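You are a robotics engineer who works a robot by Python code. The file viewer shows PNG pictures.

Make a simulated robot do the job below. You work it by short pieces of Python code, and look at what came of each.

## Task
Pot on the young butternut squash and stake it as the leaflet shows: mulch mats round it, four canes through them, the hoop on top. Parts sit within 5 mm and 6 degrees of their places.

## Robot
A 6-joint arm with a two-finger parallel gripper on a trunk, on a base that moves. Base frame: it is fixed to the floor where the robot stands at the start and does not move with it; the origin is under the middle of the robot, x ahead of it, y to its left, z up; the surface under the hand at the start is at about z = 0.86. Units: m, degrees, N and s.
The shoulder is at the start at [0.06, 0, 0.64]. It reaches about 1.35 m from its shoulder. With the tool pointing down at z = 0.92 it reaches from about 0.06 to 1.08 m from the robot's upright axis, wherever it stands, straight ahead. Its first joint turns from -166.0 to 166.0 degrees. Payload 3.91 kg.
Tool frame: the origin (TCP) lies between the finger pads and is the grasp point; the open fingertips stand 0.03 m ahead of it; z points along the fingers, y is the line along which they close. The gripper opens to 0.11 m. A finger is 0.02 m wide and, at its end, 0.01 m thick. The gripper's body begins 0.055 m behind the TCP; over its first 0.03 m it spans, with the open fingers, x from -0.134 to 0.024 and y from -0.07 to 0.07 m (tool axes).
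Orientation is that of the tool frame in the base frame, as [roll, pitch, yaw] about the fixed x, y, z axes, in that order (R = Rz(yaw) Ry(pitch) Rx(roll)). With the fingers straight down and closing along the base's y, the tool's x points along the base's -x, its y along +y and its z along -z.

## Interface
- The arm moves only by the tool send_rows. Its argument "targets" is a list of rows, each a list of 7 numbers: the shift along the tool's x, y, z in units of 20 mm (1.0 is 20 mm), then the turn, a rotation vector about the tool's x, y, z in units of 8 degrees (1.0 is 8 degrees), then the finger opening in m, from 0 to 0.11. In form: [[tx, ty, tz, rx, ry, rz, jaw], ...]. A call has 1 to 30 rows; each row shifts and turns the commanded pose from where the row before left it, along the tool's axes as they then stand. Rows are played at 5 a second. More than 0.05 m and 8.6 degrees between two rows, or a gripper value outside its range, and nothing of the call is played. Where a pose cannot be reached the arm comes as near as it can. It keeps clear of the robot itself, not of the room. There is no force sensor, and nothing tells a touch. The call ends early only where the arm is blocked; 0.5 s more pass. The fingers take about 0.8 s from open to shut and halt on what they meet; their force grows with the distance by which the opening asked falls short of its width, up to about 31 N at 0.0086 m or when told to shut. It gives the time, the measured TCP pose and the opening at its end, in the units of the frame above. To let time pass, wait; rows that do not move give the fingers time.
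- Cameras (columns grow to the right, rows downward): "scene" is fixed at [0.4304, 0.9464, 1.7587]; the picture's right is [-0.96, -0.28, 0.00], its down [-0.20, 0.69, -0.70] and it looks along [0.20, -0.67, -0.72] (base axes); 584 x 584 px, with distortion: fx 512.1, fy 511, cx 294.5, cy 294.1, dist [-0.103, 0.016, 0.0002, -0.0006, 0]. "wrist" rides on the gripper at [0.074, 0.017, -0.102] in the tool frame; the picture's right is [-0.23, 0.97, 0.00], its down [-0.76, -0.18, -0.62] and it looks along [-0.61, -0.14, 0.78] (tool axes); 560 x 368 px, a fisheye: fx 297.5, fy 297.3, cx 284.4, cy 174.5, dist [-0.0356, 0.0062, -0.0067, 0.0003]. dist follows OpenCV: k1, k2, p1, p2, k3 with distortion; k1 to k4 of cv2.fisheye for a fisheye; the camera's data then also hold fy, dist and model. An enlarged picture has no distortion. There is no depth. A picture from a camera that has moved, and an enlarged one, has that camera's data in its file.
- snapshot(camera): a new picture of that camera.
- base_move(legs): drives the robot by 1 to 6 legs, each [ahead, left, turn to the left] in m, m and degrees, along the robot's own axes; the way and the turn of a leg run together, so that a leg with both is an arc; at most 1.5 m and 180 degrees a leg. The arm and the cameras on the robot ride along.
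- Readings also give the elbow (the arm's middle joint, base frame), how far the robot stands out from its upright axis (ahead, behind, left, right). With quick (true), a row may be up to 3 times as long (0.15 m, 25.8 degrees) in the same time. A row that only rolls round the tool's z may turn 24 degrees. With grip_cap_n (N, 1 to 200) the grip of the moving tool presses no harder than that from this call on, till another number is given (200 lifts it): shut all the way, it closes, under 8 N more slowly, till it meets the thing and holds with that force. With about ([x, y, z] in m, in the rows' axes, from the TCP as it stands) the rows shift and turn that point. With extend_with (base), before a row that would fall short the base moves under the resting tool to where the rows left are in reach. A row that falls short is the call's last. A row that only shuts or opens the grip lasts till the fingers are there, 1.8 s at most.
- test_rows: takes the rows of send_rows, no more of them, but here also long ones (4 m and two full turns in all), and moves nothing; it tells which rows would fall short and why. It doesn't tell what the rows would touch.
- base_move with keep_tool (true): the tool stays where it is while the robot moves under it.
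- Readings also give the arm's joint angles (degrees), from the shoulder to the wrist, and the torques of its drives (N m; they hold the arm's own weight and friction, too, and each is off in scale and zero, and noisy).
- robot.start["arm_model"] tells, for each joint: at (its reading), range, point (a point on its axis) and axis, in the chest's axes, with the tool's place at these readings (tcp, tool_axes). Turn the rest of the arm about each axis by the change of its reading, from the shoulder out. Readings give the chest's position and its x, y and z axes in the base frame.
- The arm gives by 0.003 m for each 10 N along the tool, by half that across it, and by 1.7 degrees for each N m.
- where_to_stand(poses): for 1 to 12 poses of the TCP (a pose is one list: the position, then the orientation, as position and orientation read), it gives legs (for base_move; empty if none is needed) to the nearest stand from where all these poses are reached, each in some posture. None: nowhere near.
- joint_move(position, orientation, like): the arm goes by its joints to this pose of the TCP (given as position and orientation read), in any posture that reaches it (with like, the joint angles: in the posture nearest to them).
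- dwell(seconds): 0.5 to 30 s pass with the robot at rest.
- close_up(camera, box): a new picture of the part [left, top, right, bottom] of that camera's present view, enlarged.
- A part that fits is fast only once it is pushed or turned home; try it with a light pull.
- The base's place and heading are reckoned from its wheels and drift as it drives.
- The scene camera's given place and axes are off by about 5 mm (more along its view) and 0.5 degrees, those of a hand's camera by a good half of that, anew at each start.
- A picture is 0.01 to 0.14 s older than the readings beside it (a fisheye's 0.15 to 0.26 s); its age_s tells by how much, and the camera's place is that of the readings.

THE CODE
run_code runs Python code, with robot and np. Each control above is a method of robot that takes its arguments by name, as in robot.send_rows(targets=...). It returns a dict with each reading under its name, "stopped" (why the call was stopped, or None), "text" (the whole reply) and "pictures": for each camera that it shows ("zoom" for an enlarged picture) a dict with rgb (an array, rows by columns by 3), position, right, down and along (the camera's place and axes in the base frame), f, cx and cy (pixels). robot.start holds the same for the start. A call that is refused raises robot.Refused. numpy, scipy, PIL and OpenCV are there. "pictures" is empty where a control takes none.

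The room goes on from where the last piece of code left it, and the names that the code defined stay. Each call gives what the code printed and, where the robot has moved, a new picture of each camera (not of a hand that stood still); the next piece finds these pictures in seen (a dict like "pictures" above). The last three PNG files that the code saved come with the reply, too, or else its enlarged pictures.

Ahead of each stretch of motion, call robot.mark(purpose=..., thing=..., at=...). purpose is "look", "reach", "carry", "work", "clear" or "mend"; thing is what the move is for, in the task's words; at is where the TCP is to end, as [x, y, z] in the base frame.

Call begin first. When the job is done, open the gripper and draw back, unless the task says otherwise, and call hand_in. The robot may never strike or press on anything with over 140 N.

Request:
begin()

```text
The code runs in /workdir/runs/start0.
clock: 0.0
position: [0.4207, -0.4218, 1.2397]
orientation: [179.9, -0.1, -180.0]
width: 0.1099
joint angles: [49.5, -0.1, 0.0, 71.9, 0.0, 108.0, -49.5]
joint torques: [1.98, -24.31, 0.86, -21.68, 0.38, 0.25, -0.05]
elbow: [0.0907, -0.0318, 1.2345]
robot x, y, heading: [-0.0003, 0.0025, 0.1]
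stands out: [0.556, 0.305, 0.305, 0.491]
chest position: [0.0609, -0.0008, 0.6394]
chest axes: [[1.0, 0.0, -0.0022], [0.0, 1.0, 0.0015], [0.0022, -0.0015, 1.0]]
at 0 s; pictures: scene, wrist
```

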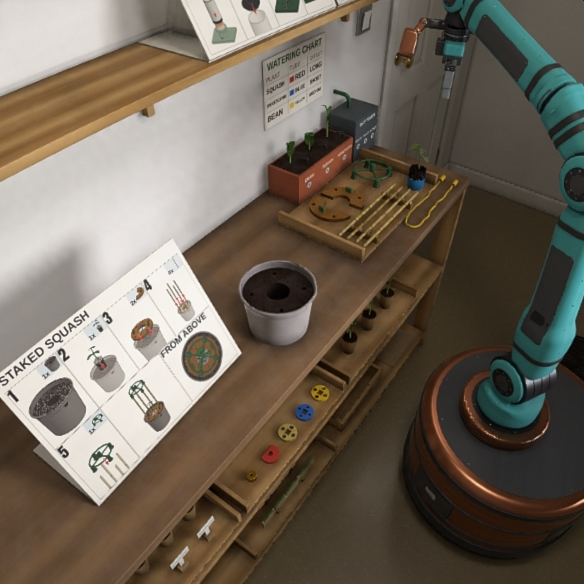

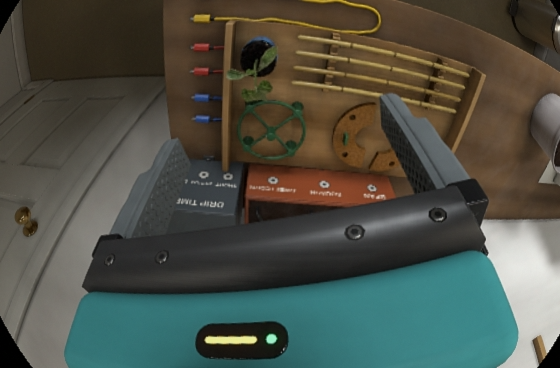

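```python
from PIL import Image
import cv2, os
print(robot.start.keys())
print(robot.start['arm_model'])
for k,v in robot.start['pictures'].items():
    print(k,{a:b for a,b in v.items() if a!='rgb'})
r=robot.close_up(camera='scene',box=[0,230,260,510])
print(r['text'])
z=r['pictures']['zoom']; print({a:b for a,b in z.items() if a!='rgb'}, z['rgb'].shape)
Image.fromarray(z['rgb']).save('leaf.png')
r=robot.close_up(camera='scene',box=[270,110,470,290])
Image.fromarray(r['pictures']['zoom']['rgb']).save('tray.png')
r=robot.close_up(camera='scene',box=[220,245,340,365])
Image.fromarray(r['pictures']['zoom']['rgb']).save('pot.png')
```

```text
dict_keys(['stopped', 'text', 'clock', 'position', 'orientation', 'width', 'joint angles', 'joint torques', 'elbow', 'robot x, y, heading', 'stands out', 'chest position', 'chest axes', 'pictures', 'arm_model'])
{'at': [49.54, -0.07, 0.0, 71.94, 0.01, 108.0, -49.52], 'range': [[-164.0, 164.0], [-84.0, 118.0], [0.0, 0.0], [2.0, 147.0], [-164.0, 164.0], [-115.0, 115.0], [-172.0, 172.0]], 'point': [[-0.0011, 0.0007, -0.1493], [-0.0014, 0.0009, 0.0007], [-0.002, 0.0014, 0.1785], [0.0268, -0.0328, 0.5936], [0.1252, -0.1483, 0.6925], [0.3544, -0.4172, 0.8092], [0.3547, -0.4174, 0.7392]], 'axis': [[0.0022, -0.0015, -1.0], [0.7609, 0.6489, 0.0007], [0.0, 0.0, 0.0], [0.7609, 0.6489, 0.0007], [0.616, -0.7226, 0.3137], [0.7608, 0.649, 0.0008], [0.0039, -0.0033, -1.0]], 'slides': [False, False, False, False, False, False, False], 'tcp': [0.3552, -0.4178, 0.6042], 'tool_axes': [[-1.0, 0.0002, -0.0039], [0.0002, 1.0, -0.0033], [0.0039, -0.0033, -1.0]]}
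scene {'position': array([0.4304, 0.9464, 1.7587]), 'right': array([-0.9586, -0.2849,  0.    ]), 'down': array([-0.204 ,  0.6863, -0.6981]), 'along': array([ 0.1989, -0.6692, -0.716 ]), 'f': 512.1, 'cx': 294.5, 'cy': 294.1, 'fy': 511.0, 'dist': array([-0.103 ,  0.016 ,  0.0002, -0.0006,  0.    ]), 'model': 'radial', 'age_s': 0.052}
wrist {'position': array([ 0.3488, -0.4049,  1.3421]), 'right': array([ 0.2267,  0.974 , -0.0013]), 'down': array([ 0.761 , -0.1763,  0.6244]), 'along': array([ 0.6079, -0.1426, -0.7811]), 'f': 297.5, 'cx': 284.4, 'cy': 174.5, 'fy': 297.3, 'dist': array([-0.0356,  0.0062, -0.0067,  0.0003]), 'model': 'fisheye', 'age_s': 0.235}
1.98 times; it has an f, cx and cy of its own
{'position': array([0.4304, 0.9464, 1.7587]), 'right': array([-0.9586, -0.2849,  0.    ]), 'down': array([-0.204 ,  0.6863, -0.6981]), 'along': array([ 0.1989, -0.6692, -0.716 ]), 'f': 1014.4, 'cx': 627.1, 'cy': 131.9, 'age_s': 0.052} (584, 584, 3)
at 0 s; pictures: leaf.png, tray.png, pot.png
```

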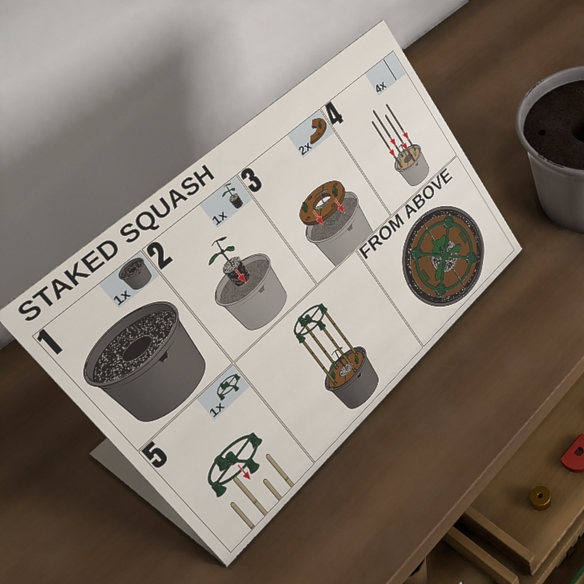

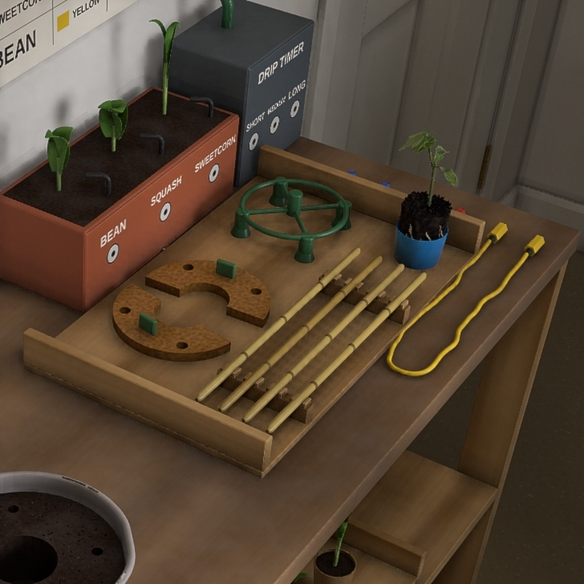

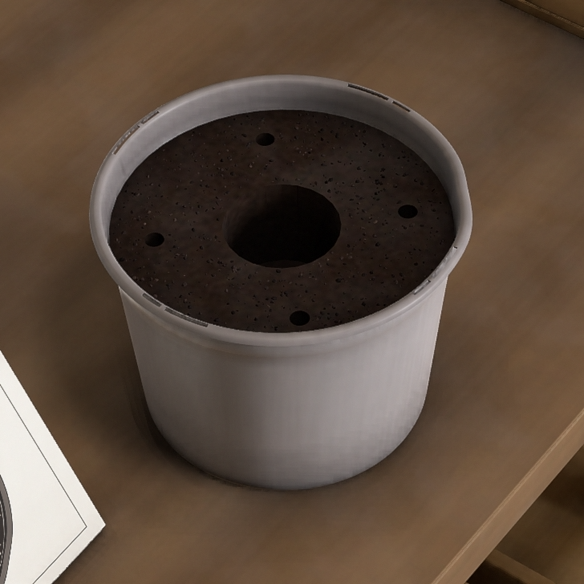

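```python
def cu(cam,box,name=None):
    r=robot.close_up(camera=cam,box=box)
    z=r['pictures']['zoom']
    if name: Image.fromarray(z['rgb']).save(name)
    return z
z1=cu('scene',[70,280,180,400],'l1.png')
z2=cu('scene',[150,250,250,400],'l2.png')
z3=cu('scene',[75,365,185,495],'l3.png')
```

```text
at 0 s; pictures: l1.png, l2.png, l3.png
```

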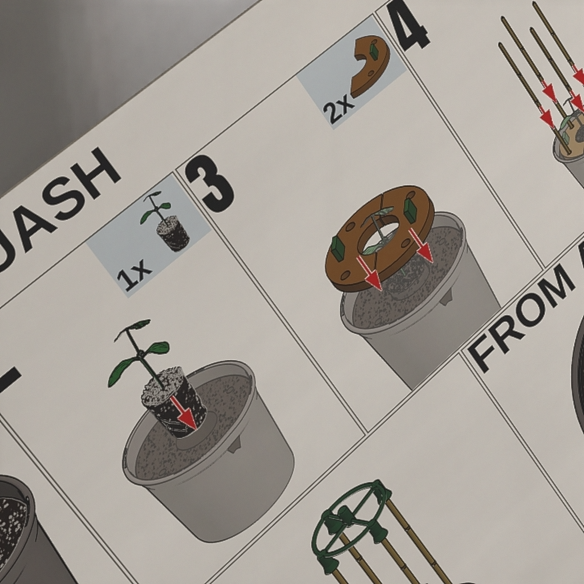

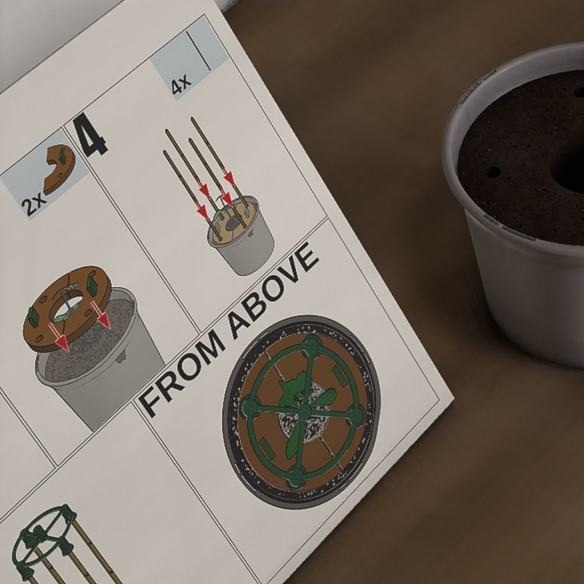

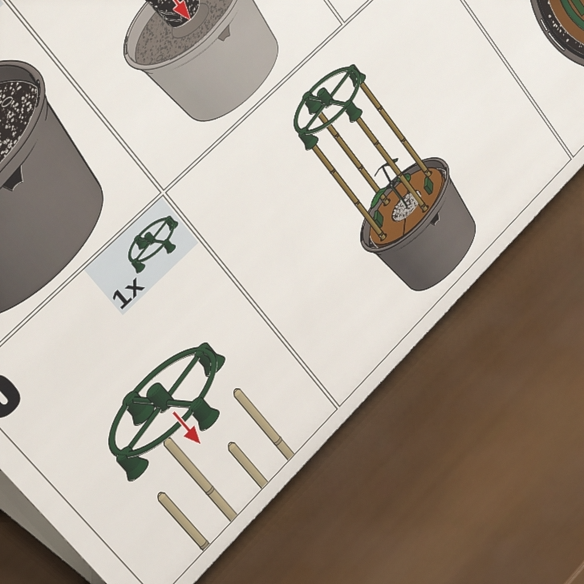

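```python
t1=cu('scene',[380,135,450,205],'t1.png')
t2=cu('scene',[300,150,400,250],'t2.png')
t3=cu('scene',[330,170,430,270],'t3.png')
```

```text
at 0 s; pictures: t1.png, t2.png, t3.png
```

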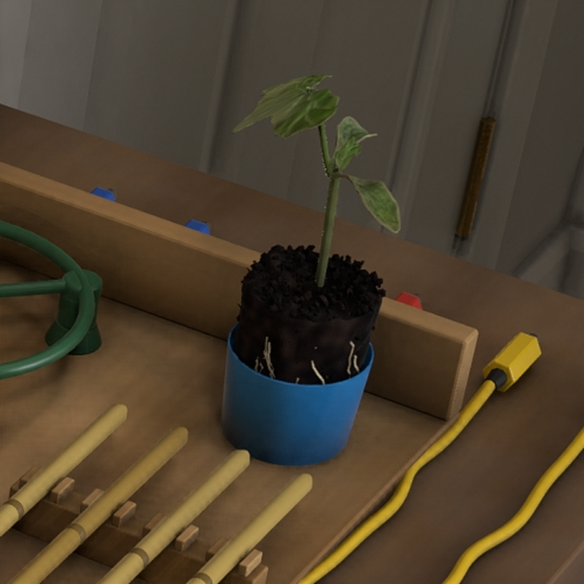

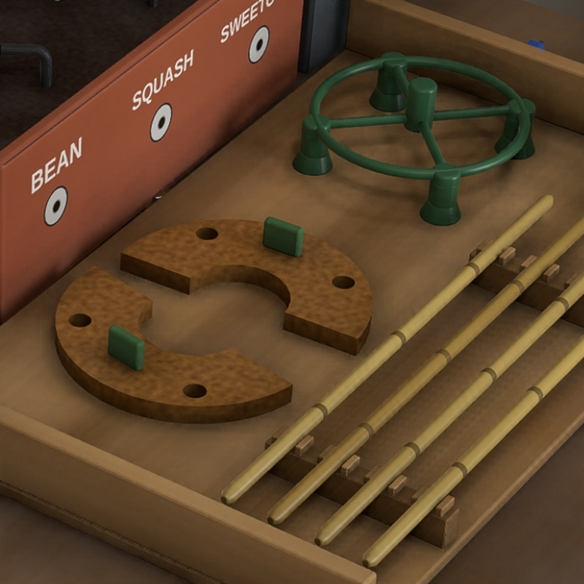

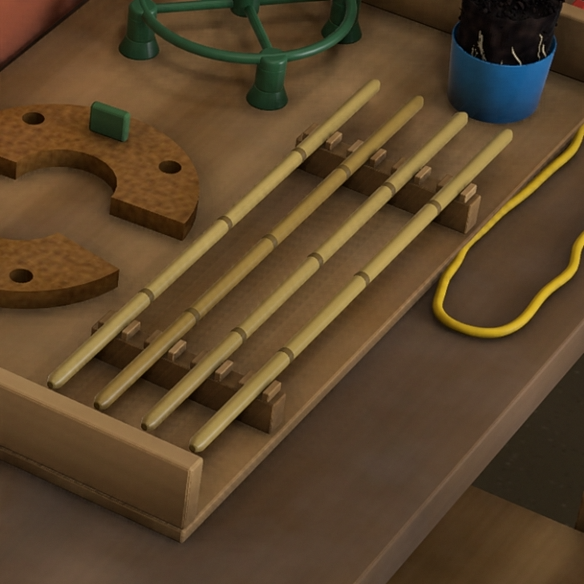

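```python
w1=cu('wrist',[205,10,335,170],'w1.png')
w2=cu('wrist',[280,15,490,135],'w2.png')
w3=cu('wrist',[315,85,425,185],'w3.png')
for w in (w1,w2,w3): print({a:b for a,b in w.items() if a!='rgb'}, w['rgb'].shape)
```

```text
{'position': array([ 0.3488, -0.4049,  1.3421]), 'right': array([ 0.2267,  0.974 , -0.0013]), 'down': array([ 0.761 , -0.1763,  0.6244]), 'along': array([ 0.6079, -0.1426, -0.7811]), 'f': 887.2, 'cx': 331.6, 'cy': 573.4, 'age_s': 0.235} (560, 560, 3)
{'position': array([ 0.3488, -0.4049,  1.3421]), 'right': array([ 0.2267,  0.974 , -0.0013]), 'down': array([ 0.761 , -0.1763,  0.6244]), 'along': array([ 0.6079, -0.1426, -0.7811]), 'f': 552.9, 'cx': 9.0, 'cy': 530.7, 'age_s': 0.235} (560, 560, 3)
{'position': array([ 0.3488, -0.4049,  1.3421]), 'right': array([ 0.2267,  0.974 , -0.0013]), 'down': array([ 0.761 , -0.1763,  0.6244]), 'along': array([ 0.6079, -0.1426, -0.7811]), 'f': 1292.1, 'cx': -133.5, 'cy': 475.7, 'age_s': 0.235} (560, 560, 3)
at 0 s; pictures: w1.png, w2.png, w3.png
```

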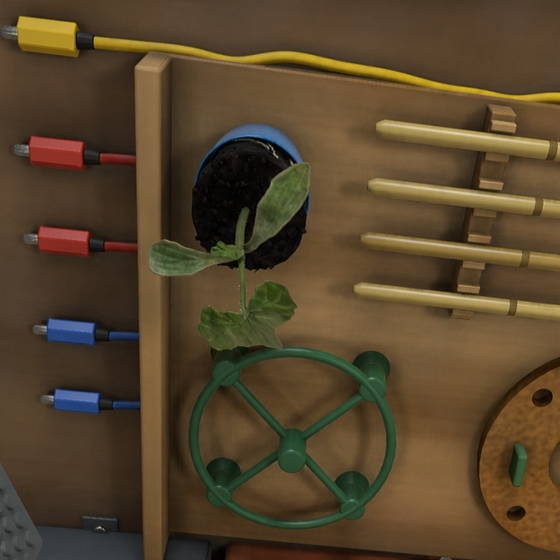

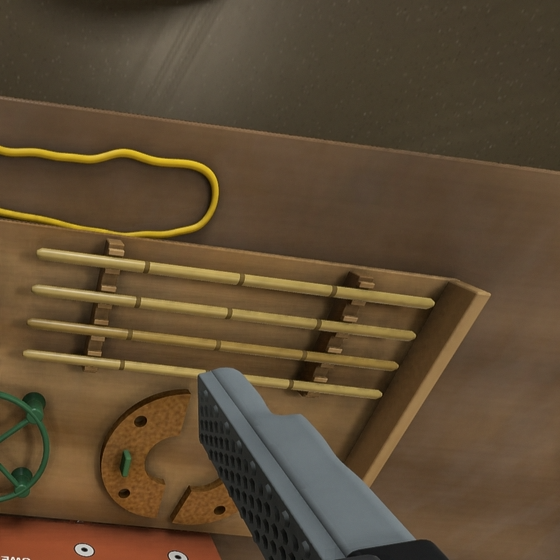

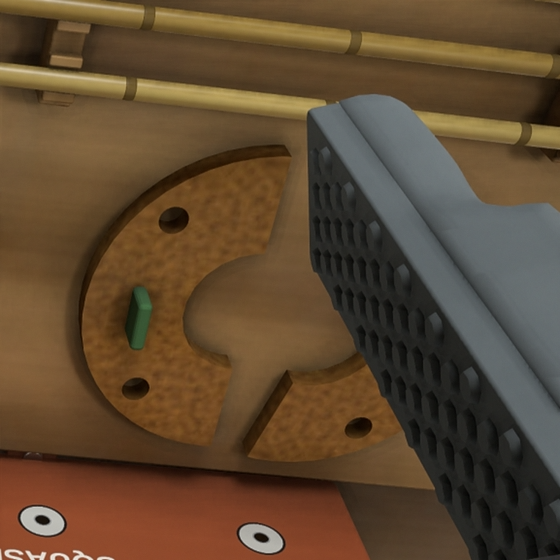

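```python
from scipy.spatial.transform import Rotation as Rot
from scipy.optimize import least_squares
np.set_printoptions(precision=4,suppress=True,linewidth=150)
def camR(c): return np.array([c['right'],c['down'],c['along']]).T
def ray(c,uv):
    u,v=uv
    if 'dist' in c:
        K=np.array([[c['f'],0,c['cx']],[0,c['fy'],c['cy']],[0,0,1]])
        p=np.array([[[u,v]]],float)
        if c['model']=='fisheye': q=cv2.fisheye.undistortPoints(p,K,np.array(c['dist'],float))[0,0]
        else: q=cv2.undistortPoints(p,K,np.array(c['dist'],float))[0,0]
    else: q=np.array([(u-c['cx'])/c['f'],(v-c['cy'])/c['f']])
    d=camR(c)@np.array([q[0],q[1],1.]); return np.array(c['position']),d/np.linalg.norm(d)
def proj(c,P):
    P=np.atleast_2d(np.array(P,float)); X=(P-c['position'])@camR(c)
    if 'dist' in c:
        K=np.array([[c['f'],0,c['cx']],[0,c['fy'],c['cy']],[0,0,1]])
        if c['model']=='fisheye': return cv2.fisheye.projectPoints(X[None],np.zeros(3),np.zeros(3),K,np.array(c['dist'],float))[0][0]
        return cv2.projectPoints(X,np.zeros(3),np.zeros(3),K,np.array(c['dist'],float))[0][:,0]
    return np.c_[c['f']*X[:,0]/X[:,2]+c['cx'],c['f']*X[:,1]/X[:,2]+c['cy']]
def tri(*obs):
    A=np.zeros((3,3));b=np.zeros(3);rs=[]
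    for c,uv in obs:
        o,d=ray(c,uv);M=np.eye(3)-np.outer(d,d);A+=M;b+=M@o;rs.append((o,M))
    P=np.linalg.solve(A,b)
    return P,np.array([np.linalg.norm(M@(P-o))*1000 for o,M in rs])
def onz(c,uv,z):
    o,d=ray(c,uv);return o+d*(z-o[2])/d[2]
pts0={'hub':[(t2,(422,84)),(w1,(291,457))],
'm1a':[(t2,(343,282)),(w3,(174,219))],'m1b':[(t2,(207,233)),(w3,(135,388))],'m2b':[(t2,(79,320)),(w3,(358,427))],
'stem':[(t1,(320,286)),(w1,(246,209))],
'c4t':[(t3,(377,83)),(w1,(355,289))],'c3t':[(t3,(420,99)),(w1,(362,238))],'c2t':[(t3,(463,116)),(w1,(368,185))],'c1t':[(t3,(509,133)),(w1,(377,127))],
'c4b':[(t3,(51,384)),(w2,(382,395))],'c3b':[(t3,(98,406)),(w2,(398,366))],'c2b':[(t3,(146,427)),(w2,(415,336))],'c1b':[(t3,(194,449)),(w2,(434,303))],
'sq':[(t2,(161,122)),(w3,(42,520))],'bean':[(t2,(56,206)),(w3,(261,538))],
'leaf1':[(t1,(397,232)),(w1,(308,164))],
}
for k,o in pts0.items(): print(k,*tri(*o))
pz=cu('scene',[220,245,340,365])
for uv in [(265,139),(408,211),(300,318),(154,239),(284,226)]: print([onz(pz,uv,z) for z in (0.95,0.97)])
print(onz(pz,(290,490),0.86))
```

```text
hub [ 0.6009 -0.4883  0.8962] [4.4579 4.4579]
m1a [ 0.6126 -0.3386  0.8639] [5.2431 5.2431]
m1b [ 0.6914 -0.3623  0.8648] [5.7738 5.7738]
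m2b [ 0.736  -0.2657  0.8654] [5.35 5.35]
stem [ 0.4566 -0.4717  0.9142] [4.8925 4.8925]
c4t [ 0.52   -0.4327  0.8728] [5.4713 5.4713]
c3t [ 0.4952 -0.4237  0.8725] [4.8467 4.8467]
c2t [ 0.4709 -0.4156  0.8713] [4.5575 4.5575]
c1t [ 0.4458 -0.406   0.8715] [4.6072 4.6072]
c4b [ 0.6281 -0.1284  0.878 ] [4.8112 4.8112]
c3b [ 0.6033 -0.1194  0.8773] [4.5986 4.5986]
c2b [ 0.5786 -0.1106  0.8772] [4.6581 4.6581]
c1b [ 0.5539 -0.1013  0.877 ] [4.3508 4.3508]
sq [ 0.7307 -0.4129  0.8965] [6.201 6.201]
bean [ 0.7634 -0.3176  0.8973] [5.9876 5.9876]
leaf1 [ 0.4329 -0.4351  0.9624] [4.8793 4.8793]
[array([0.7181, 0.1405, 0.95  ]), array([0.711 , 0.1604, 0.97  ])]
[array([0.64  , 0.1676, 0.95  ]), array([0.6348, 0.1868, 0.97  ])]
[array([0.6675, 0.2454, 0.95  ]), array([0.6617, 0.2627, 0.97  ])]
[array([0.746 , 0.2179, 0.95  ]), array([0.7382, 0.2359, 0.97  ])]
[array([0.6918, 0.1931, 0.95  ]), array([0.6853, 0.2117, 0.97  ])]
[0.6659 0.2711 0.86  ]
at 0 s; pictures: 014_zoom.png
```

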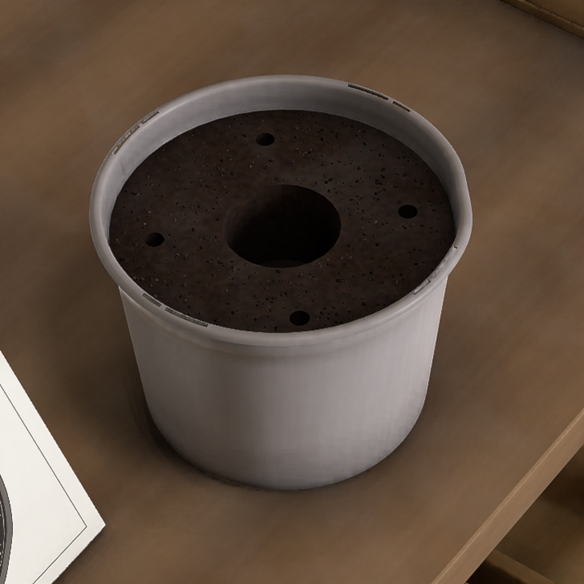

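```python
zl=cu('scene',[0,230,260,510])
# leaflet corners in zl
cs=[(0,308),(385,20),(522,250),(228,566)]
inner=[(33,333),(392,52),(514,250),(231,551)]
dirs=[ray(zl,p)[1] for p in inner]
W,H=1800,1000
def rect(z,W=W,H=H):
    P=proj(z,[z['position']+d for d in dirs]).astype(np.float32)
    M=cv2.getPerspectiveTransform(P,np.float32([[0,0],[W,0],[W,H],[0,H]]))
    im=cv2.warpPerspective(z['rgb'],M,(W,H),flags=cv2.INTER_CUBIC)
    m=cv2.warpPerspective(np.ones(z['rgb'].shape[:2],np.uint8),M,(W,H),flags=cv2.INTER_NEAREST)
    return im,cv2.erode(m,np.ones((7,7),np.uint8))
out,_=rect(zl)
for x in range(0,200,55):
    for y in range(235,450,55):
        z=cu('scene',[x,y,x+85,y+85]); im,m=rect(z); out[m>0]=im[m>0]
Image.fromarray(out).save('leafrect.png')
g=cu('scene',[385,0,495,110],'grip.png')
```

```text
at 0 s; pictures: leafrect.png, grip.png
```

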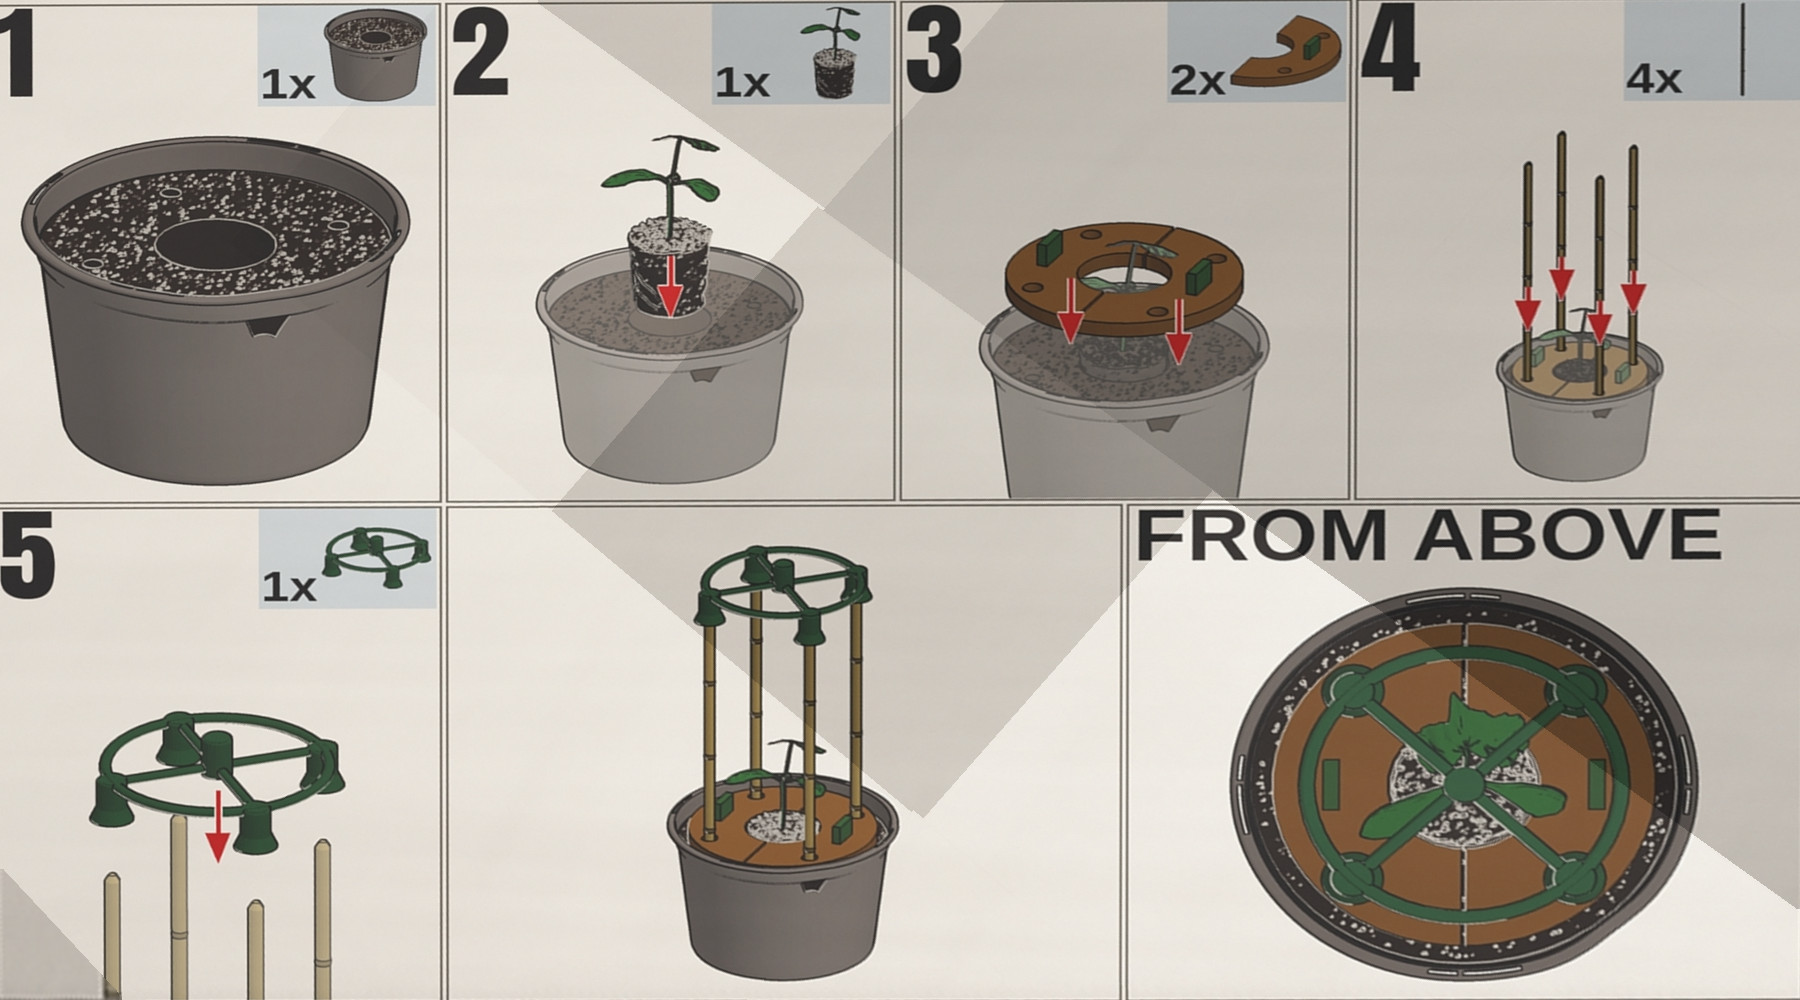

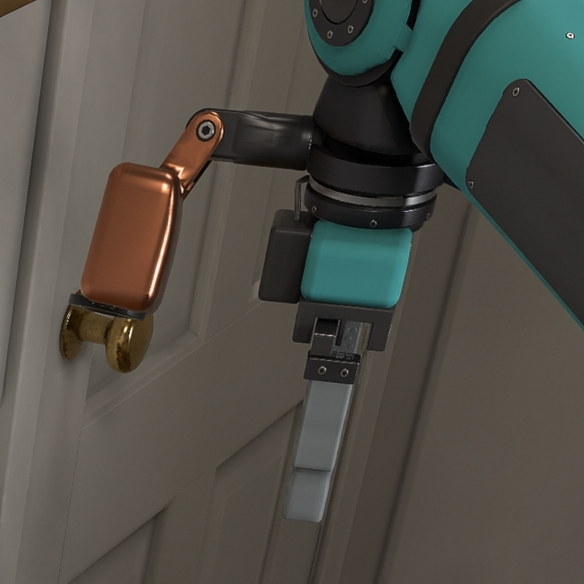

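```python
def pose(r): return np.array(r['position'],float),Rot.from_euler('xyz',r['orientation'],degrees=True).as_matrix()
p0,R0=pose(robot.start)
for q in [(0.01,0.065,0.03),(-0.01,0.065,0.03),(0.01,0.055,0.03),(-0.01,0.055,0.03),(0.01,-0.055,0.03),(-0.01,-0.055,0.03)]:
    print(q,proj(g,p0+R0@q), proj(robot.start['pictures']['wrist'],p0+R0@q))
sc=robot.start['pictures']['scene']
U=np.array([0.335,0.942,0]);V=np.array([0.942,-0.335,0]);Z=np.array([0,0,1.])
for n,uv,z in [('front',(469,181),.85),('front',(130,573),.85),('back',(190,250),.85),('back',(265,197),.85),('leafletBR',(241,353),.85),('leafletBL',(100,504),.85)]:
    P=onz(sc,uv,z);print(n,P,P@U,P@V)
for uv in [(148,115),(148,104),(0,178),(365,3)]:
    o,d=ray(sc,uv)
    print(uv,[ (vv,np.round(o+d*(vv-o@V)/(d@V),3)) for vv in (0.65,0.75,0.85,0.95)])
a=cu('wrist',[215,25,295,105],'a.png')
b=cu('wrist',[500,70,560,180],'b.png')
c=cu('wrist',[430,45,490,125],'c.png')
```

```text
(0.01, 0.065, 0.03) [[323.1722 497.6307]] [[406.8248  86.3639]]
(-0.01, 0.065, 0.03) [[283.9783 492.934 ]] [[407.6493 120.4238]]
(0.01, 0.055, 0.03) [[324.6565 489.6697]] [[388.4689  88.9169]]
(-0.01, 0.055, 0.03) [[285.6646 485.0228]] [[390.3937 123.2106]]
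(0.01, -0.055, 0.03) [[340.0047 407.3499]] [[180.5606 131.7416]]
(-0.01, -0.055, 0.03) [[303.1042 403.2025]] [[194.3938 160.8312]]
front [ 0.2877 -0.5544  0.85  ] -0.42586339062961986 0.45670751203201004
front [0.7599 0.7969 0.85  ] 1.0052225942258621 0.4488674379181381
back [1.0032 0.0171 0.85  ] 0.3521637869311782 0.9392438199829979
back [ 0.8876 -0.2755  0.85  ] 0.037826861767314424 0.9284458701860095
leafletBR [0.7449 0.3075 0.85  ] 0.5392349980867368 0.5986472116623881
leafletBL [0.8687 0.7073 0.85  ] 0.9573153709083808 0.5814077694523496
(148, 115) [(0.65, array([0.819, 0.361, 1.431])), (0.75, array([0.888, 0.257, 1.373])), (0.85, array([0.957, 0.153, 1.314])), (0.95, array([1.026, 0.049, 1.256]))]
(148, 104) [(0.65, array([0.817, 0.358, 1.446])), (0.75, array([0.886, 0.253, 1.39 ])), (0.85, array([0.955, 0.148, 1.335])), (0.95, array([1.024, 0.044, 1.279]))]
(0, 178) [(0.65, array([0.894, 0.573, 1.448])), (0.75, array([0.976, 0.507, 1.392])), (0.85, array([1.059, 0.44 , 1.337])), (0.95, array([1.141, 0.374, 1.282]))]
(365, 3) [(0.65, array([ 0.618, -0.202,  1.446])), (0.75, array([ 0.652, -0.407,  1.391])), (0.85, array([ 0.685, -0.611,  1.335])), (0.95, array([ 0.718, -0.816,  1.28 ]))]
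at 0 s; pictures: a.png, b.png, c.png
```

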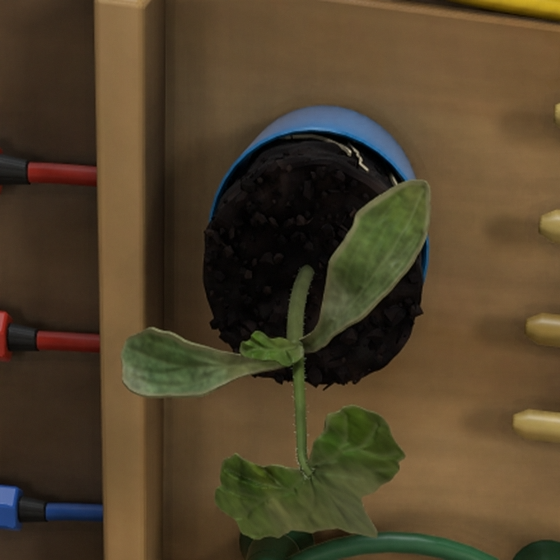

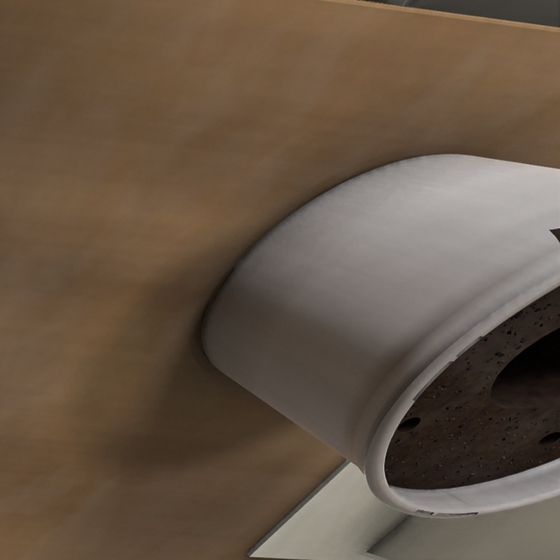

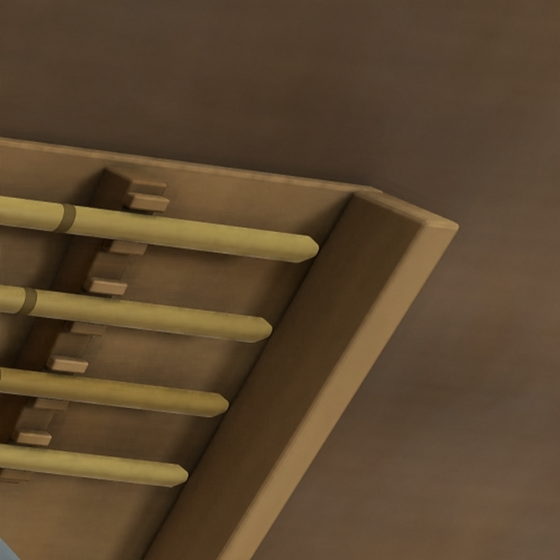

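```python
WP=np.array([0.074,0.017,-0.102])
def is_scene(c): return np.linalg.norm(np.array(c['position'])-sc['position'])<1e-3
Rw_tool=R0.T@camR(robot.start['pictures']['wrist']); pw_tool=R0.T@(robot.start['pictures']['wrist']['position']-p0)
print(Rw_tool,pw_tool)
CAL={'s':np.zeros(6),'w':np.zeros(6)}
def corr(c,cal=None,extra=None):
    cal=cal or CAL
    d=cal['s'] if is_scene(c) else cal['w']
    if extra is not None: d=d+extra
    R=camR(c); R2=R@Rot.from_rotvec(d[:3]).as_matrix()
    o=dict(c); o['position']=np.array(c['position'])+R@d[3:]; o['right'],o['down'],o['along']=R2.T
    return o
OBS={k:list(v) for k,v in pts0.items()}
OBS['stem']=[(t1,(320,286)),(a,(306,268))]
OBS['leaf1']=[(t1,(397,232)),(a,(427,183))]
OBS['node']=[(t1,(334,175)),(a,(297,352))]
OBS['leaf2']=[(t1,(377,134)),(a,(124,368))]
OBS['holeA']=[(pz,(265,139)),(b,(409,424))]
OBS['leafBR']=[(zl,(523,250)),(b,(249,555))]
OBS['hoopA']=[(t2,(446,175)),(w1,(365,381))]
FIX=[(g,(303,520),p0+R0@np.array([0,0.063,0.03]),0.0012),
     (w3,(308,112),p0+R0@np.array([0.01,0.055,0.03]),0.001),(w3,(311,268),p0+R0@np.array([-0.01,0.055,0.03]),0.001)]
print(proj(w3,[FIX[1][2],FIX[2][2]]))
PT={}
def ba(verbose=True,sig=0.0005,skip=()):
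    keys=[k for k in OBS if len(OBS[k])>1 and k not in skip]
    vk=lambda c:tuple(np.round(c['position'],4))
    views=sorted({vk(c) for k in keys for c,_ in OBS[k] if not is_scene(c)})
    vi={v:i for i,v in enumerate(views)}
    data=[]
    for j,k in enumerate(keys):
        for c,uv in OBS[k]:
            o,d=ray(c,uv); data.append((j,-1 if is_scene(c) else vi[vk(c)],o,camR(c),camR(c).T@d,sig,None,k))
    for c,uv,P,s in FIX:
        o,d=ray(c,uv); data.append((-1,-1 if is_scene(c) else -2,o,camR(c),camR(c).T@d,s,P,'fix'))
    nv=len(views)
    x0=np.r_[CAL['s'],CAL['w'],np.zeros(6*nv),np.concatenate([tri(*[(corr(c),uv) for c,uv in OBS[k]])[0] for k in keys])]
    J=np.array([d[0] for d in data]);I=np.array([d[1] for d in data]);O=np.array([d[2] for d in data]);RR=np.array([d[3] for d in data]);D=np.array([d[4] for d in data]);S=np.array([d[5] for d in data])
    PF=np.array([d[6] if d[6] is not None else np.zeros(3) for d in data])
    def err(x):
        ex=x[12:12+6*nv].reshape(-1,6);P=x[12+6*nv:].reshape(-1,3)
        dl=np.where((I==-1)[:,None],x[:6],x[6:12]+np.where((I>=0)[:,None],ex[np.maximum(I,0)],0))
        dd=np.einsum('nij,nj->ni',RR,Rot.from_rotvec(dl[:,:3]).apply(D));oo=O+np.einsum('nij,nj->ni',RR,dl[:,3:])
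        Q=np.where((J>=0)[:,None],P[np.maximum(J,0)],PF)
        return np.cross(Q-oo,dd)
    def f(x):
        ex=x[12:12+6*nv].reshape(-1,6)
        e=err(x)/S[:,None]; n=np.linalg.norm(e,axis=1,keepdims=True); e=e/np.sqrt(np.maximum(n/2,1))
        return np.r_[e.ravel(),x[:3]/0.007,x[3:6]/[0.004,0.004,0.008],x[6:9]/0.004,x[9:12]/[0.002,0.002,0.004],(ex[:,:3]/0.0012).ravel(),(ex[:,3:]/0.0004).ravel()]
    s=least_squares(f,x0,x_scale=0.001)
    x=s.x;CAL['s']=x[:6];CAL['w']=x[6:12]
    cov=np.linalg.inv(s.jac.T@s.jac);sd=np.sqrt(np.diag(cov))
    e=np.linalg.norm(err(x),axis=1)*1000
    global VEX
    VEX={v:x[12+6*i:18+6*i] for v,i in vi.items()}
    print('scene',np.degrees(x[:3]),x[3:6]*1000,'wrist',np.degrees(x[6:9]),x[9:12]*1000,'sd',np.degrees(sd[6:9]),sd[9:12]*1000)
    for j,k in enumerate(keys):
        PT[k]=x[12+6*nv+3*j:15+6*nv+3*j]
        if verbose is True or (verbose and any(k.startswith(v) for v in verbose)): print(k,PT[k],'sd',np.round(sd[12+6*nv+3*j:15+6*nv+3*j]*1000,1),'res',np.round(e[J==j],1))
    print('fix',np.round(e[J==-1],1))
ba()
```

```text
[[-0.2267 -0.7599 -0.6093]
 [ 0.974  -0.1752 -0.144 ]
 [ 0.0026 -0.626   0.7798]] [ 0.0721  0.0171 -0.1022]
[[356.245   72.6776]
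 [355.5053 238.9154]]
scene [ 0.4585  0.158  -0.2515] [ 1.0079 -3.8619 10.3488] wrist [ 0.0167  0.0933 -0.0216] [ 2.7989 -2.1433 -5.1015] sd [0.19   0.2049 0.1585] [0.9539 0.908  1.6331]
hub [ 0.595  -0.4826  0.914 ] sd [1.9 2.  2.7] res [1.5 1.5]
m1a [ 0.6065 -0.3366  0.8808] sd [1.9 1.7 2.6] res [0.1 0.1]
m1b [ 0.6844 -0.3597  0.8809] sd [2.2 1.9 2.7] res [0.1 0.1]
m2b [ 0.7286 -0.2647  0.8804] sd [2.4 2.  2.7] res [0.1 0.1]
stem [ 0.453  -0.4656  0.9343] sd [1.4 1.7 2.5] res [0.1 0.1]
c4t [ 0.5152 -0.4282  0.8921] sd [1.6 1.7 2.6] res [0.2 0.2]
c3t [ 0.4909 -0.4194  0.8921] sd [1.5 1.7 2.6] res [0.2 0.2]
c2t [ 0.4671 -0.4114  0.8913] sd [1.5 1.6 2.6] res [0.2 0.2]
c1t [ 0.4425 -0.4021  0.8918] sd [1.5 1.6 2.6] res [0.1 0.1]
c4b [ 0.6222 -0.1303  0.8925] sd [2.  2.1 2.4] res [0. 0.]
c3b [ 0.5977 -0.1216  0.8919] sd [1.9 2.1 2.4] res [0.1 0.1]
c2b [ 0.5734 -0.1132  0.8919] sd [1.9 2.1 2.4] res [0. 0.]
c1b [ 0.549  -0.1042  0.8918] sd [1.8 2.1 2.3] res [0.2 0.2]
sq [ 0.7235 -0.4094  0.9116] sd [2.3 1.9 2.7] res [0.2 0.2]
bean [ 0.7559 -0.3156  0.9116] sd [2.4 1.9 2.6] res [0.3 0.3]
leaf1 [ 0.43   -0.4298  0.9814] sd [1.2 1.4 2.1] res [0.2 0.2]
node [ 0.4565 -0.465   0.9804] sd [1.3 1.6 2.2] res [0.4 0.4]
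leaf2 [ 0.4478 -0.5012  0.9808] sd [1.8 2.1 2.7] res [3.7 3.8]
holeA [0.7126 0.1408 0.9685] sd [2.4 3.1 2.6] res [0.4 0.4]
leafBR [0.8213 0.2345 0.8513] sd [6.7 5.7 6.4] res [81.6 80.7]
hoopA [ 0.5701 -0.4342  0.891 ] sd [1.9 1.9 2.8] res [1.7 1.7]
fix [0.3 0.5 0.4]
at 0 s; pictures: none, as the robot has not moved
```

```python
for k in ('leafBR','leaf2','hoopA','hub'): OBS.pop(k)
fl=cu('wrist',[140,120,210,190],'fl.png')
fr=cu('wrist',[360,80,430,150],'fr.png')
for s,z in ((-1,fl),(1,fr)):
    print(proj(corr(z),[p0+R0@np.array([x,s*y,0.03]) for x in (0.01,-0.01) for y in (0.055,0.065)]))
    print(proj(z,[p0+R0@np.array([x,s*y,0.03]) for x in (0.01,-0.01) for y in (0.055,0.065)]))
r=robot.snapshot(camera='wrist');print(r['text']); print({a:b for a,b in r['pictures']['wrist'].items() if a!='rgb'})
```

```text
[[323.4701 162.058 ]
 [208.4984 186.2622]
 [429.7868 358.7488]
 [322.1704 379.57  ]]
[[338.5727 125.1572]
 [219.8168 150.5708]
 [447.3197 330.5631]
 [336.3877 352.3066]]
[[153.5447 168.8502]
 [290.0647 140.1095]
 [157.4386 395.8206]
 [283.008  371.526 ]]
[[219.3382 118.3662]
 [361.9062  87.8569]
 [218.2745 357.411 ]
 [348.9521 331.7973]]
taken
{'position': array([ 0.3488, -0.4049,  1.3421]), 'right': array([ 0.2267,  0.974 , -0.0013]), 'down': array([ 0.761 , -0.1763,  0.6244]), 'along': array([ 0.6079, -0.1426, -0.7811]), 'f': 297.5, 'cx': 284.4, 'cy': 174.5, 'fy': 297.3, 'dist': array([-0.0356,  0.0062, -0.0067,  0.0003]), 'model': 'fisheye', 'age_s': 0.235}
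at 0 s; pictures: fl.png, fr.png
```

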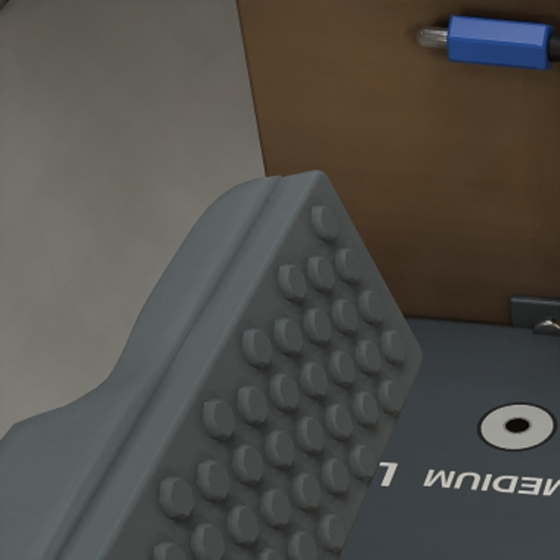

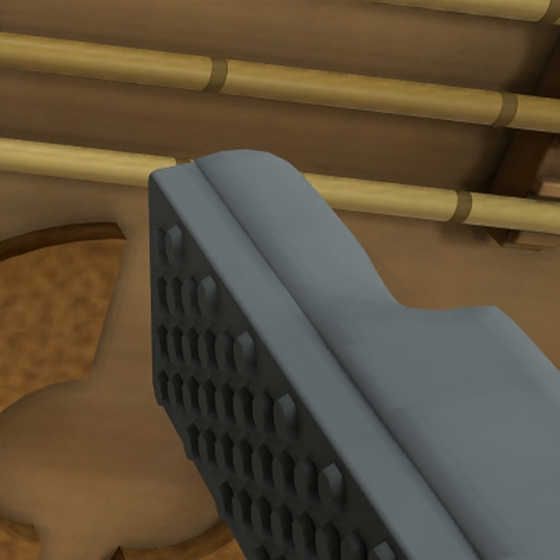

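```python
FIX[1:]=[(fl,(324,166),p0+R0@np.array([0.01,-0.055,0.03]),0.0007),(fl,(424,356),p0+R0@np.array([-0.01,-0.055,0.03]),0.0007),
(fr,(149,171),p0+R0@np.array([0.01,0.055,0.03]),0.0007),(fr,(154,399),p0+R0@np.array([-0.01,0.055,0.03]),0.0007)]
ba(verbose=['stem','node','holeA','c1'])
def circfit(obs,x0,fixz=None):
    def f(x):
        z=x[2] if fixz is None else fixz
        return [np.linalg.norm(onz(corr(c),uv,z)[:2]-x[:2])-x[3] for c,uv in obs]
    s=least_squares(f,x0);return s.x,np.round(s.fun*1000,1)
print('cup rim',circfit([(t1,p) for p in [(228,340),(240,362),(270,379),(305,385),(345,380),(368,366),(375,352)]]+[(a,p) for p in [(210,215),(235,165),(270,138),(305,130),(350,137),(395,170),(428,250)]],[0.453,-0.466,0.91,0.03]))
print('ball top',circfit([(t1,p) for p in [(242,283),(255,305),(300,320),(345,319),(378,303),(383,285)]]+[(a,p) for p in [(204,245),(208,300),(250,365),(310,385),(375,370),(420,310),(305,160),(240,185)]],[0.453,-0.466,0.93,0.03]))
print('leaf',tri((corr(t1),(322,112)),(corr(a),(307,472))),tri((corr(t1),(234,131)),(corr(a),(376,538))),tri((corr(t1),(332,76)),(corr(a),(220,462))))
for uv in [(124,368),(427,183),(376,538),(220,462),(403,455),(250,538)]: print(uv,onz(corr(a),uv,0.985),onz(corr(a),uv,1.005))
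zs=PT['holeA'][2]
H={k:onz(corr(pz),uv,zs) for k,uv in zip('ABCD',[(265,139),(408,211),(300,318),(154,239)])};print(H)
print('hole',circfit([(pz,p) for p in [(226,230),(284,184),(341,224),(285,268),(245,195),(325,196),(325,255),(243,258)]],[0.69,0.19,zs,0.03],zs))
print('rim',circfit([(pz,p) for p in [(91,215),(280,75),(471,210),(290,343),(150,115),(420,115),(420,305),(150,305)]]+[(b,p) for p in [(366,470),(440,518),(420,372),(500,312),(390,505)]],[0.69,0.19,0.98,0.095]))
# arm model
AM=robot.start['arm_model'];CP=np.array(robot.start['chest position']);CA=np.array(robot.start['chest axes']).T
def fk(q,full=False):
    R=np.eye(3);t=np.zeros(3);pts=[]
    for i in range(7):
        pt=np.array(AM['point'][i]);pts.append(CP+CA@(R@pt+t))
        if i==2: continue
        ax=np.array(AM['axis'][i]);Ri=Rot.from_rotvec(ax/np.linalg.norm(ax)*np.radians(q[i]-AM['at'][i])).as_matrix()
        t=t+R@(pt-Ri@pt);R=R@Ri
    p=CP+CA@(R@np.array(AM['tcp'])+t);RR=CA@R@np.array(AM['tool_axes']).T
    return (p,RR,pts) if full else (p,RR)
print(fk(robot.start['joint angles']))
def ik(p,R,q0):
    q0=np.array(q0,float);idx=[0,1,3,4,5,6]
    def f(x):
        q=q0.copy();q[idx]=x;pp,RR=fk(q)
        return np.r_[(pp-p)*5,Rot.from_matrix(RR@R.T).as_rotvec()]
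    s=least_squares(f,q0[idx]);q=q0.copy();q[idx]=s.x;return q
```

```text
scene [ 0.3737  0.0908 -0.3271] [-0.2866 -1.2562 -1.106 ] wrist [0.0199 0.1544 0.0197] [ 2.786  -2.1907 -5.1088] sd [0.1895 0.2021 0.1469] [0.7017 0.6323 0.9055]
stem [ 0.4536 -0.4653  0.9324] sd [1.3 1.4 2.5] res [0.2 0.2]
c1t [ 0.443  -0.4015  0.8896] sd [1.4 1.4 2.5] res [0.1 0.1]
c1b [ 0.55   -0.1018  0.8894] sd [1.8 2.1 2.3] res [0. 0.]
node [ 0.4571 -0.4648  0.9788] sd [1.2 1.3 2.2] res [0.3 0.3]
holeA [0.7148 0.1449 0.9667] sd [2.4 3.  2.6] res [0.1 0.1]
fix [0.1 0.3 0.4 0.2 0.2]
cup rim (array([ 0.4566, -0.4653,  0.9061,  0.0273]), array([-0.1,  0. ,  0.5,  0. , -0.3, -0. ,  0.9, -0.2, -0.3, -0. , -0.1, -0.1, -0.4,  0.1]))
ball top (array([ 0.4564, -0.4645,  0.9327,  0.0259]), array([ 0.6,  1.8, -0.3, -1.4, -0.5,  0.8,  0.3, -0.3, -0.1, -1. , -0.6,  0.1,  0.5,  0.2]))
leaf (array([ 0.4692, -0.4644,  1.0051]), array([4.1126, 4.1126])) (array([ 0.4953, -0.4568,  0.9947]), array([0.1673, 0.1673])) (array([ 0.4654, -0.4813,  1.0089]), array([0.5532, 0.5532]))
(124, 368) [ 0.4504 -0.5005  0.985 ] [ 0.4445 -0.495   1.005 ]
(427, 183) [ 0.4293 -0.4291  0.985 ] [ 0.4246 -0.4275  1.005 ]
(376, 538) [ 0.4996 -0.4584  0.985 ] [ 0.491  -0.4552  1.005 ]
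(220, 462) [ 0.4747 -0.4872  0.985 ] [ 0.4674 -0.4824  1.005 ]
(403, 455) [ 0.4822 -0.4476  0.985 ] [ 0.4746 -0.445   1.005 ]
(250, 538) [ 0.4932 -0.4862  0.985 ] [ 0.4849 -0.4815  1.005 ]
{'A': array([0.7149, 0.1448, 0.9667]), 'B': array([0.6377, 0.1713, 0.9667]), 'C': array([0.6644, 0.2489, 0.9667]), 'D': array([0.742 , 0.222 , 0.9667])}
hole (array([0.6891, 0.1968, 0.9667, 0.0266]), array([-0.6,  0.3, -0.5,  0.2, -0. ,  0.1,  0. ,  0.4]))
rim (array([0.6893, 0.1961, 0.9808, 0.0855]), array([ 0.2,  0.2, -1.1, -0.1, -0.4, -0.2,  1.8, -1.1,  0.1,  1. ,  1.7, -1.6, -0.7]))
(array([ 0.4175, -0.419 ,  1.2428]), array([[-1.    , -0.0001,  0.0024],
       [-0.0001,  1.    , -0.0028],
       [-0.0024, -0.0028, -1.    ]]))
at 0 s; pictures: none, as the robot has not moved
```

```python
from scipy.spatial.transform import Slerp
CMD={'p':p0.copy(),'R':R0.copy(),'j':0.11}
LAST=robot.start
def Rz(a): return Rot.from_euler('z',a,degrees=True).as_matrix()
def Ry(a): return Rot.from_euler('y',a,degrees=True).as_matrix()
RD=np.diag([-1.,1,-1])
def ori(yaw,tilt=0): # tilt>0: fingers swing toward tool -x (away from the camera side)
    return Rz(yaw)@RD@Ry(-tilt)
def plan(wps,start=None,acc=0.016):
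    # wps: (p,R,jaw,vmax[m/row],blend radius)
    st=start or CMD
    W=[(st['p'],st['R'],st['j'],0,0)]+[(np.array(w[0],float),w[1],w[2],w[3] if len(w)>3 else 0.042,w[4] if len(w)>4 else 0) for w in wps]
    n=len(W)-1; K=0.042/np.radians(8.0)
    L=[max(np.linalg.norm(W[i+1][0]-W[i][0]),K*Rot.from_matrix(W[i][1].T@W[i+1][1]).magnitude(),1e-6) for i in range(n)]
    def lerp(A,B,t): return (A[0]+(B[0]-A[0])*t,A[1]@Rot.from_rotvec(Rot.from_matrix(A[1].T@B[1]).as_rotvec()*t).as_matrix(),A[2]+(B[2]-A[2])*t)
    br=[0]+[min(W[i][4],L[i-1]*0.5,L[i]*0.5) for i in range(1,n)]+[0]
    D=[];VM=[]
    for i in range(n):
        t0,t1_=br[i]/L[i],1-br[i+1]/L[i]
        for t in np.linspace(t0,t1_,max(2,int((t1_-t0)*L[i]/0.001)),endpoint=False): D.append(lerp(W[i],W[i+1],t));VM.append(W[i+1][3])
        if br[i+1]>0:
            A=lerp(W[i],W[i+1],t1_);B=lerp(W[i+1],W[i+2],br[i+1]/L[i+1])
            for t in np.linspace(0,1,max(2,int(2*br[i+1]/0.001)),endpoint=False):
                D.append(lerp(lerp(A,W[i+1],t),lerp(W[i+1],B,t),t));VM.append(min(max(W[i+1][3],W[i+2][3]),max(0.008,1.2*np.sqrt(acc*br[i+1]))))
    D.append(W[-1][:3]);VM.append(W[-1][3])
    ds=np.array([max(np.linalg.norm(D[i+1][0]-D[i][0]),K*Rot.from_matrix(D[i][1].T@D[i+1][1]).magnitude(),1e-9) for i in range(len(D)-1)])
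    v=np.array(VM,float);v[0]=v[-1]=min(0.002,v[-1])
    for i in range(1,len(v)): v[i]=min(v[i],np.sqrt(v[i-1]**2+2*acc*ds[i-1]))
    for i in range(len(v)-2,-1,-1): v[i]=min(v[i],np.sqrt(v[i+1]**2+2*acc*ds[i]))
    T=np.r_[0,np.cumsum(ds/((v[1:]+v[:-1])/2))];N=max(1,int(np.ceil(T[-1])))
    out=[]
    for t in np.linspace(0,T[-1],N+1)[1:]:
        i=min(np.searchsorted(T,t,side='right')-1,len(D)-2);out.append(lerp(D[i],D[i+1],(t-T[i])/(T[i+1]-T[i])))
    return out
def torows(P,start=None):
    st=start or CMD;p,R=st['p'],st['R'];rows=[]
    for q,Q,j in P:
        rows.append([*map(float,R.T@(q-p)/0.02),*map(float,np.degrees(Rot.from_matrix(R.T@Q).as_rotvec())/8),float(np.clip(j,0,0.11))]);p,R=q,Q
    return rows
LOG=[]
def report(r):
    p,R=pose(r)
    print('t',r['clock'],'pos',p,'err mm',np.round((p-CMD['p'])*1000,1),'rot err',np.round(np.degrees(Rot.from_matrix(R@CMD['R'].T).as_rotvec()),2),'w',r['width'],'q',r['joint angles'],'tau',r['joint torques'],'stopped',r['stopped'])
def play(P,**kw):
    global LAST
    for k in range(0,len(P),30):
        ch=P[k:k+30];r=robot.send_rows(targets=torows(ch),**kw);LAST=r
        CMD.update(p=ch[-1][0].copy(),R=ch[-1][1].copy(),j=ch[-1][2]);LOG.append((dict(CMD),r))
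        if r['stopped']: print(r['text']);report(r);raise RuntimeError('stopped')
    report(r);return r
def go(wps,**kw): return play(plan(wps),**kw)
def grip(j,**kw): return play([(CMD['p'],CMD['R'],j)],**kw)
def qtrace(P,q=None,every=3):
    q=np.array(LAST['joint angles'] if q is None else q,float)
    for i,(p,R,j) in enumerate(P):
        q=ik(p,R,q)
        if every and (i%every==0 or i==len(P)-1): print(i,np.round(p,3),np.round(q))
    return q
Rs=ori(-40,20);print(Rs)
ball=np.array([0.4565,-0.465,0.931])
# the fingertip's middle 8 mm under the ball's top, its lower corner 11 mm
def tcp_for(tip,R): return np.array(tip)-R@np.array([0,0,0.03])
Gs=tcp_for(ball+[0,0,-0.008]+0.004*np.array([Rs[0,2],Rs[1,2],0])/np.hypot(Rs[0,2],Rs[1,2]),Rs)
pre=Gs-Rs[:,2]*0.11
P=plan([(pre,Rs,0.085)]);qtrace(P);print(robot.test_rows(targets=torows(P))['text'])
robot.mark(purpose='reach',thing='young butternut squash',at=Gs.tolist())
r=play(P)
```

```text
[[-0.7198  0.6428  0.262 ]
 [ 0.604   0.766  -0.2198]
 [-0.342   0.     -0.9397]]
0 [ 0.421 -0.422  1.232] [ 50.  -0.   0.  73.   0. 106. -48.]
3 [ 0.422 -0.429  1.147] [ 51.  -5.   0.  88.   4.  88. -31.]
6 [ 0.423 -0.436  1.062] [ 52.  -9.   0. 101.   4.  69. -14.]
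7 [ 0.423 -0.437  1.055] [ 52.  -9.   0. 103.   4.  67. -13.]
every row is in reach
t 3.1 pos [ 0.4216 -0.4361  1.0558] err mm [-1.3  0.7  1.2] rot err [-0.26 -0.17 -0.13] w 0.0852 q [51.8, -9.7, 0.0, 102.8, 4.2, 67.0, -12.7] tau [1.5, -16.21, 0.88, -23.8, 0.35, -0.24, -0.02] stopped None
at 3 s; pictures: scene, wrist
```

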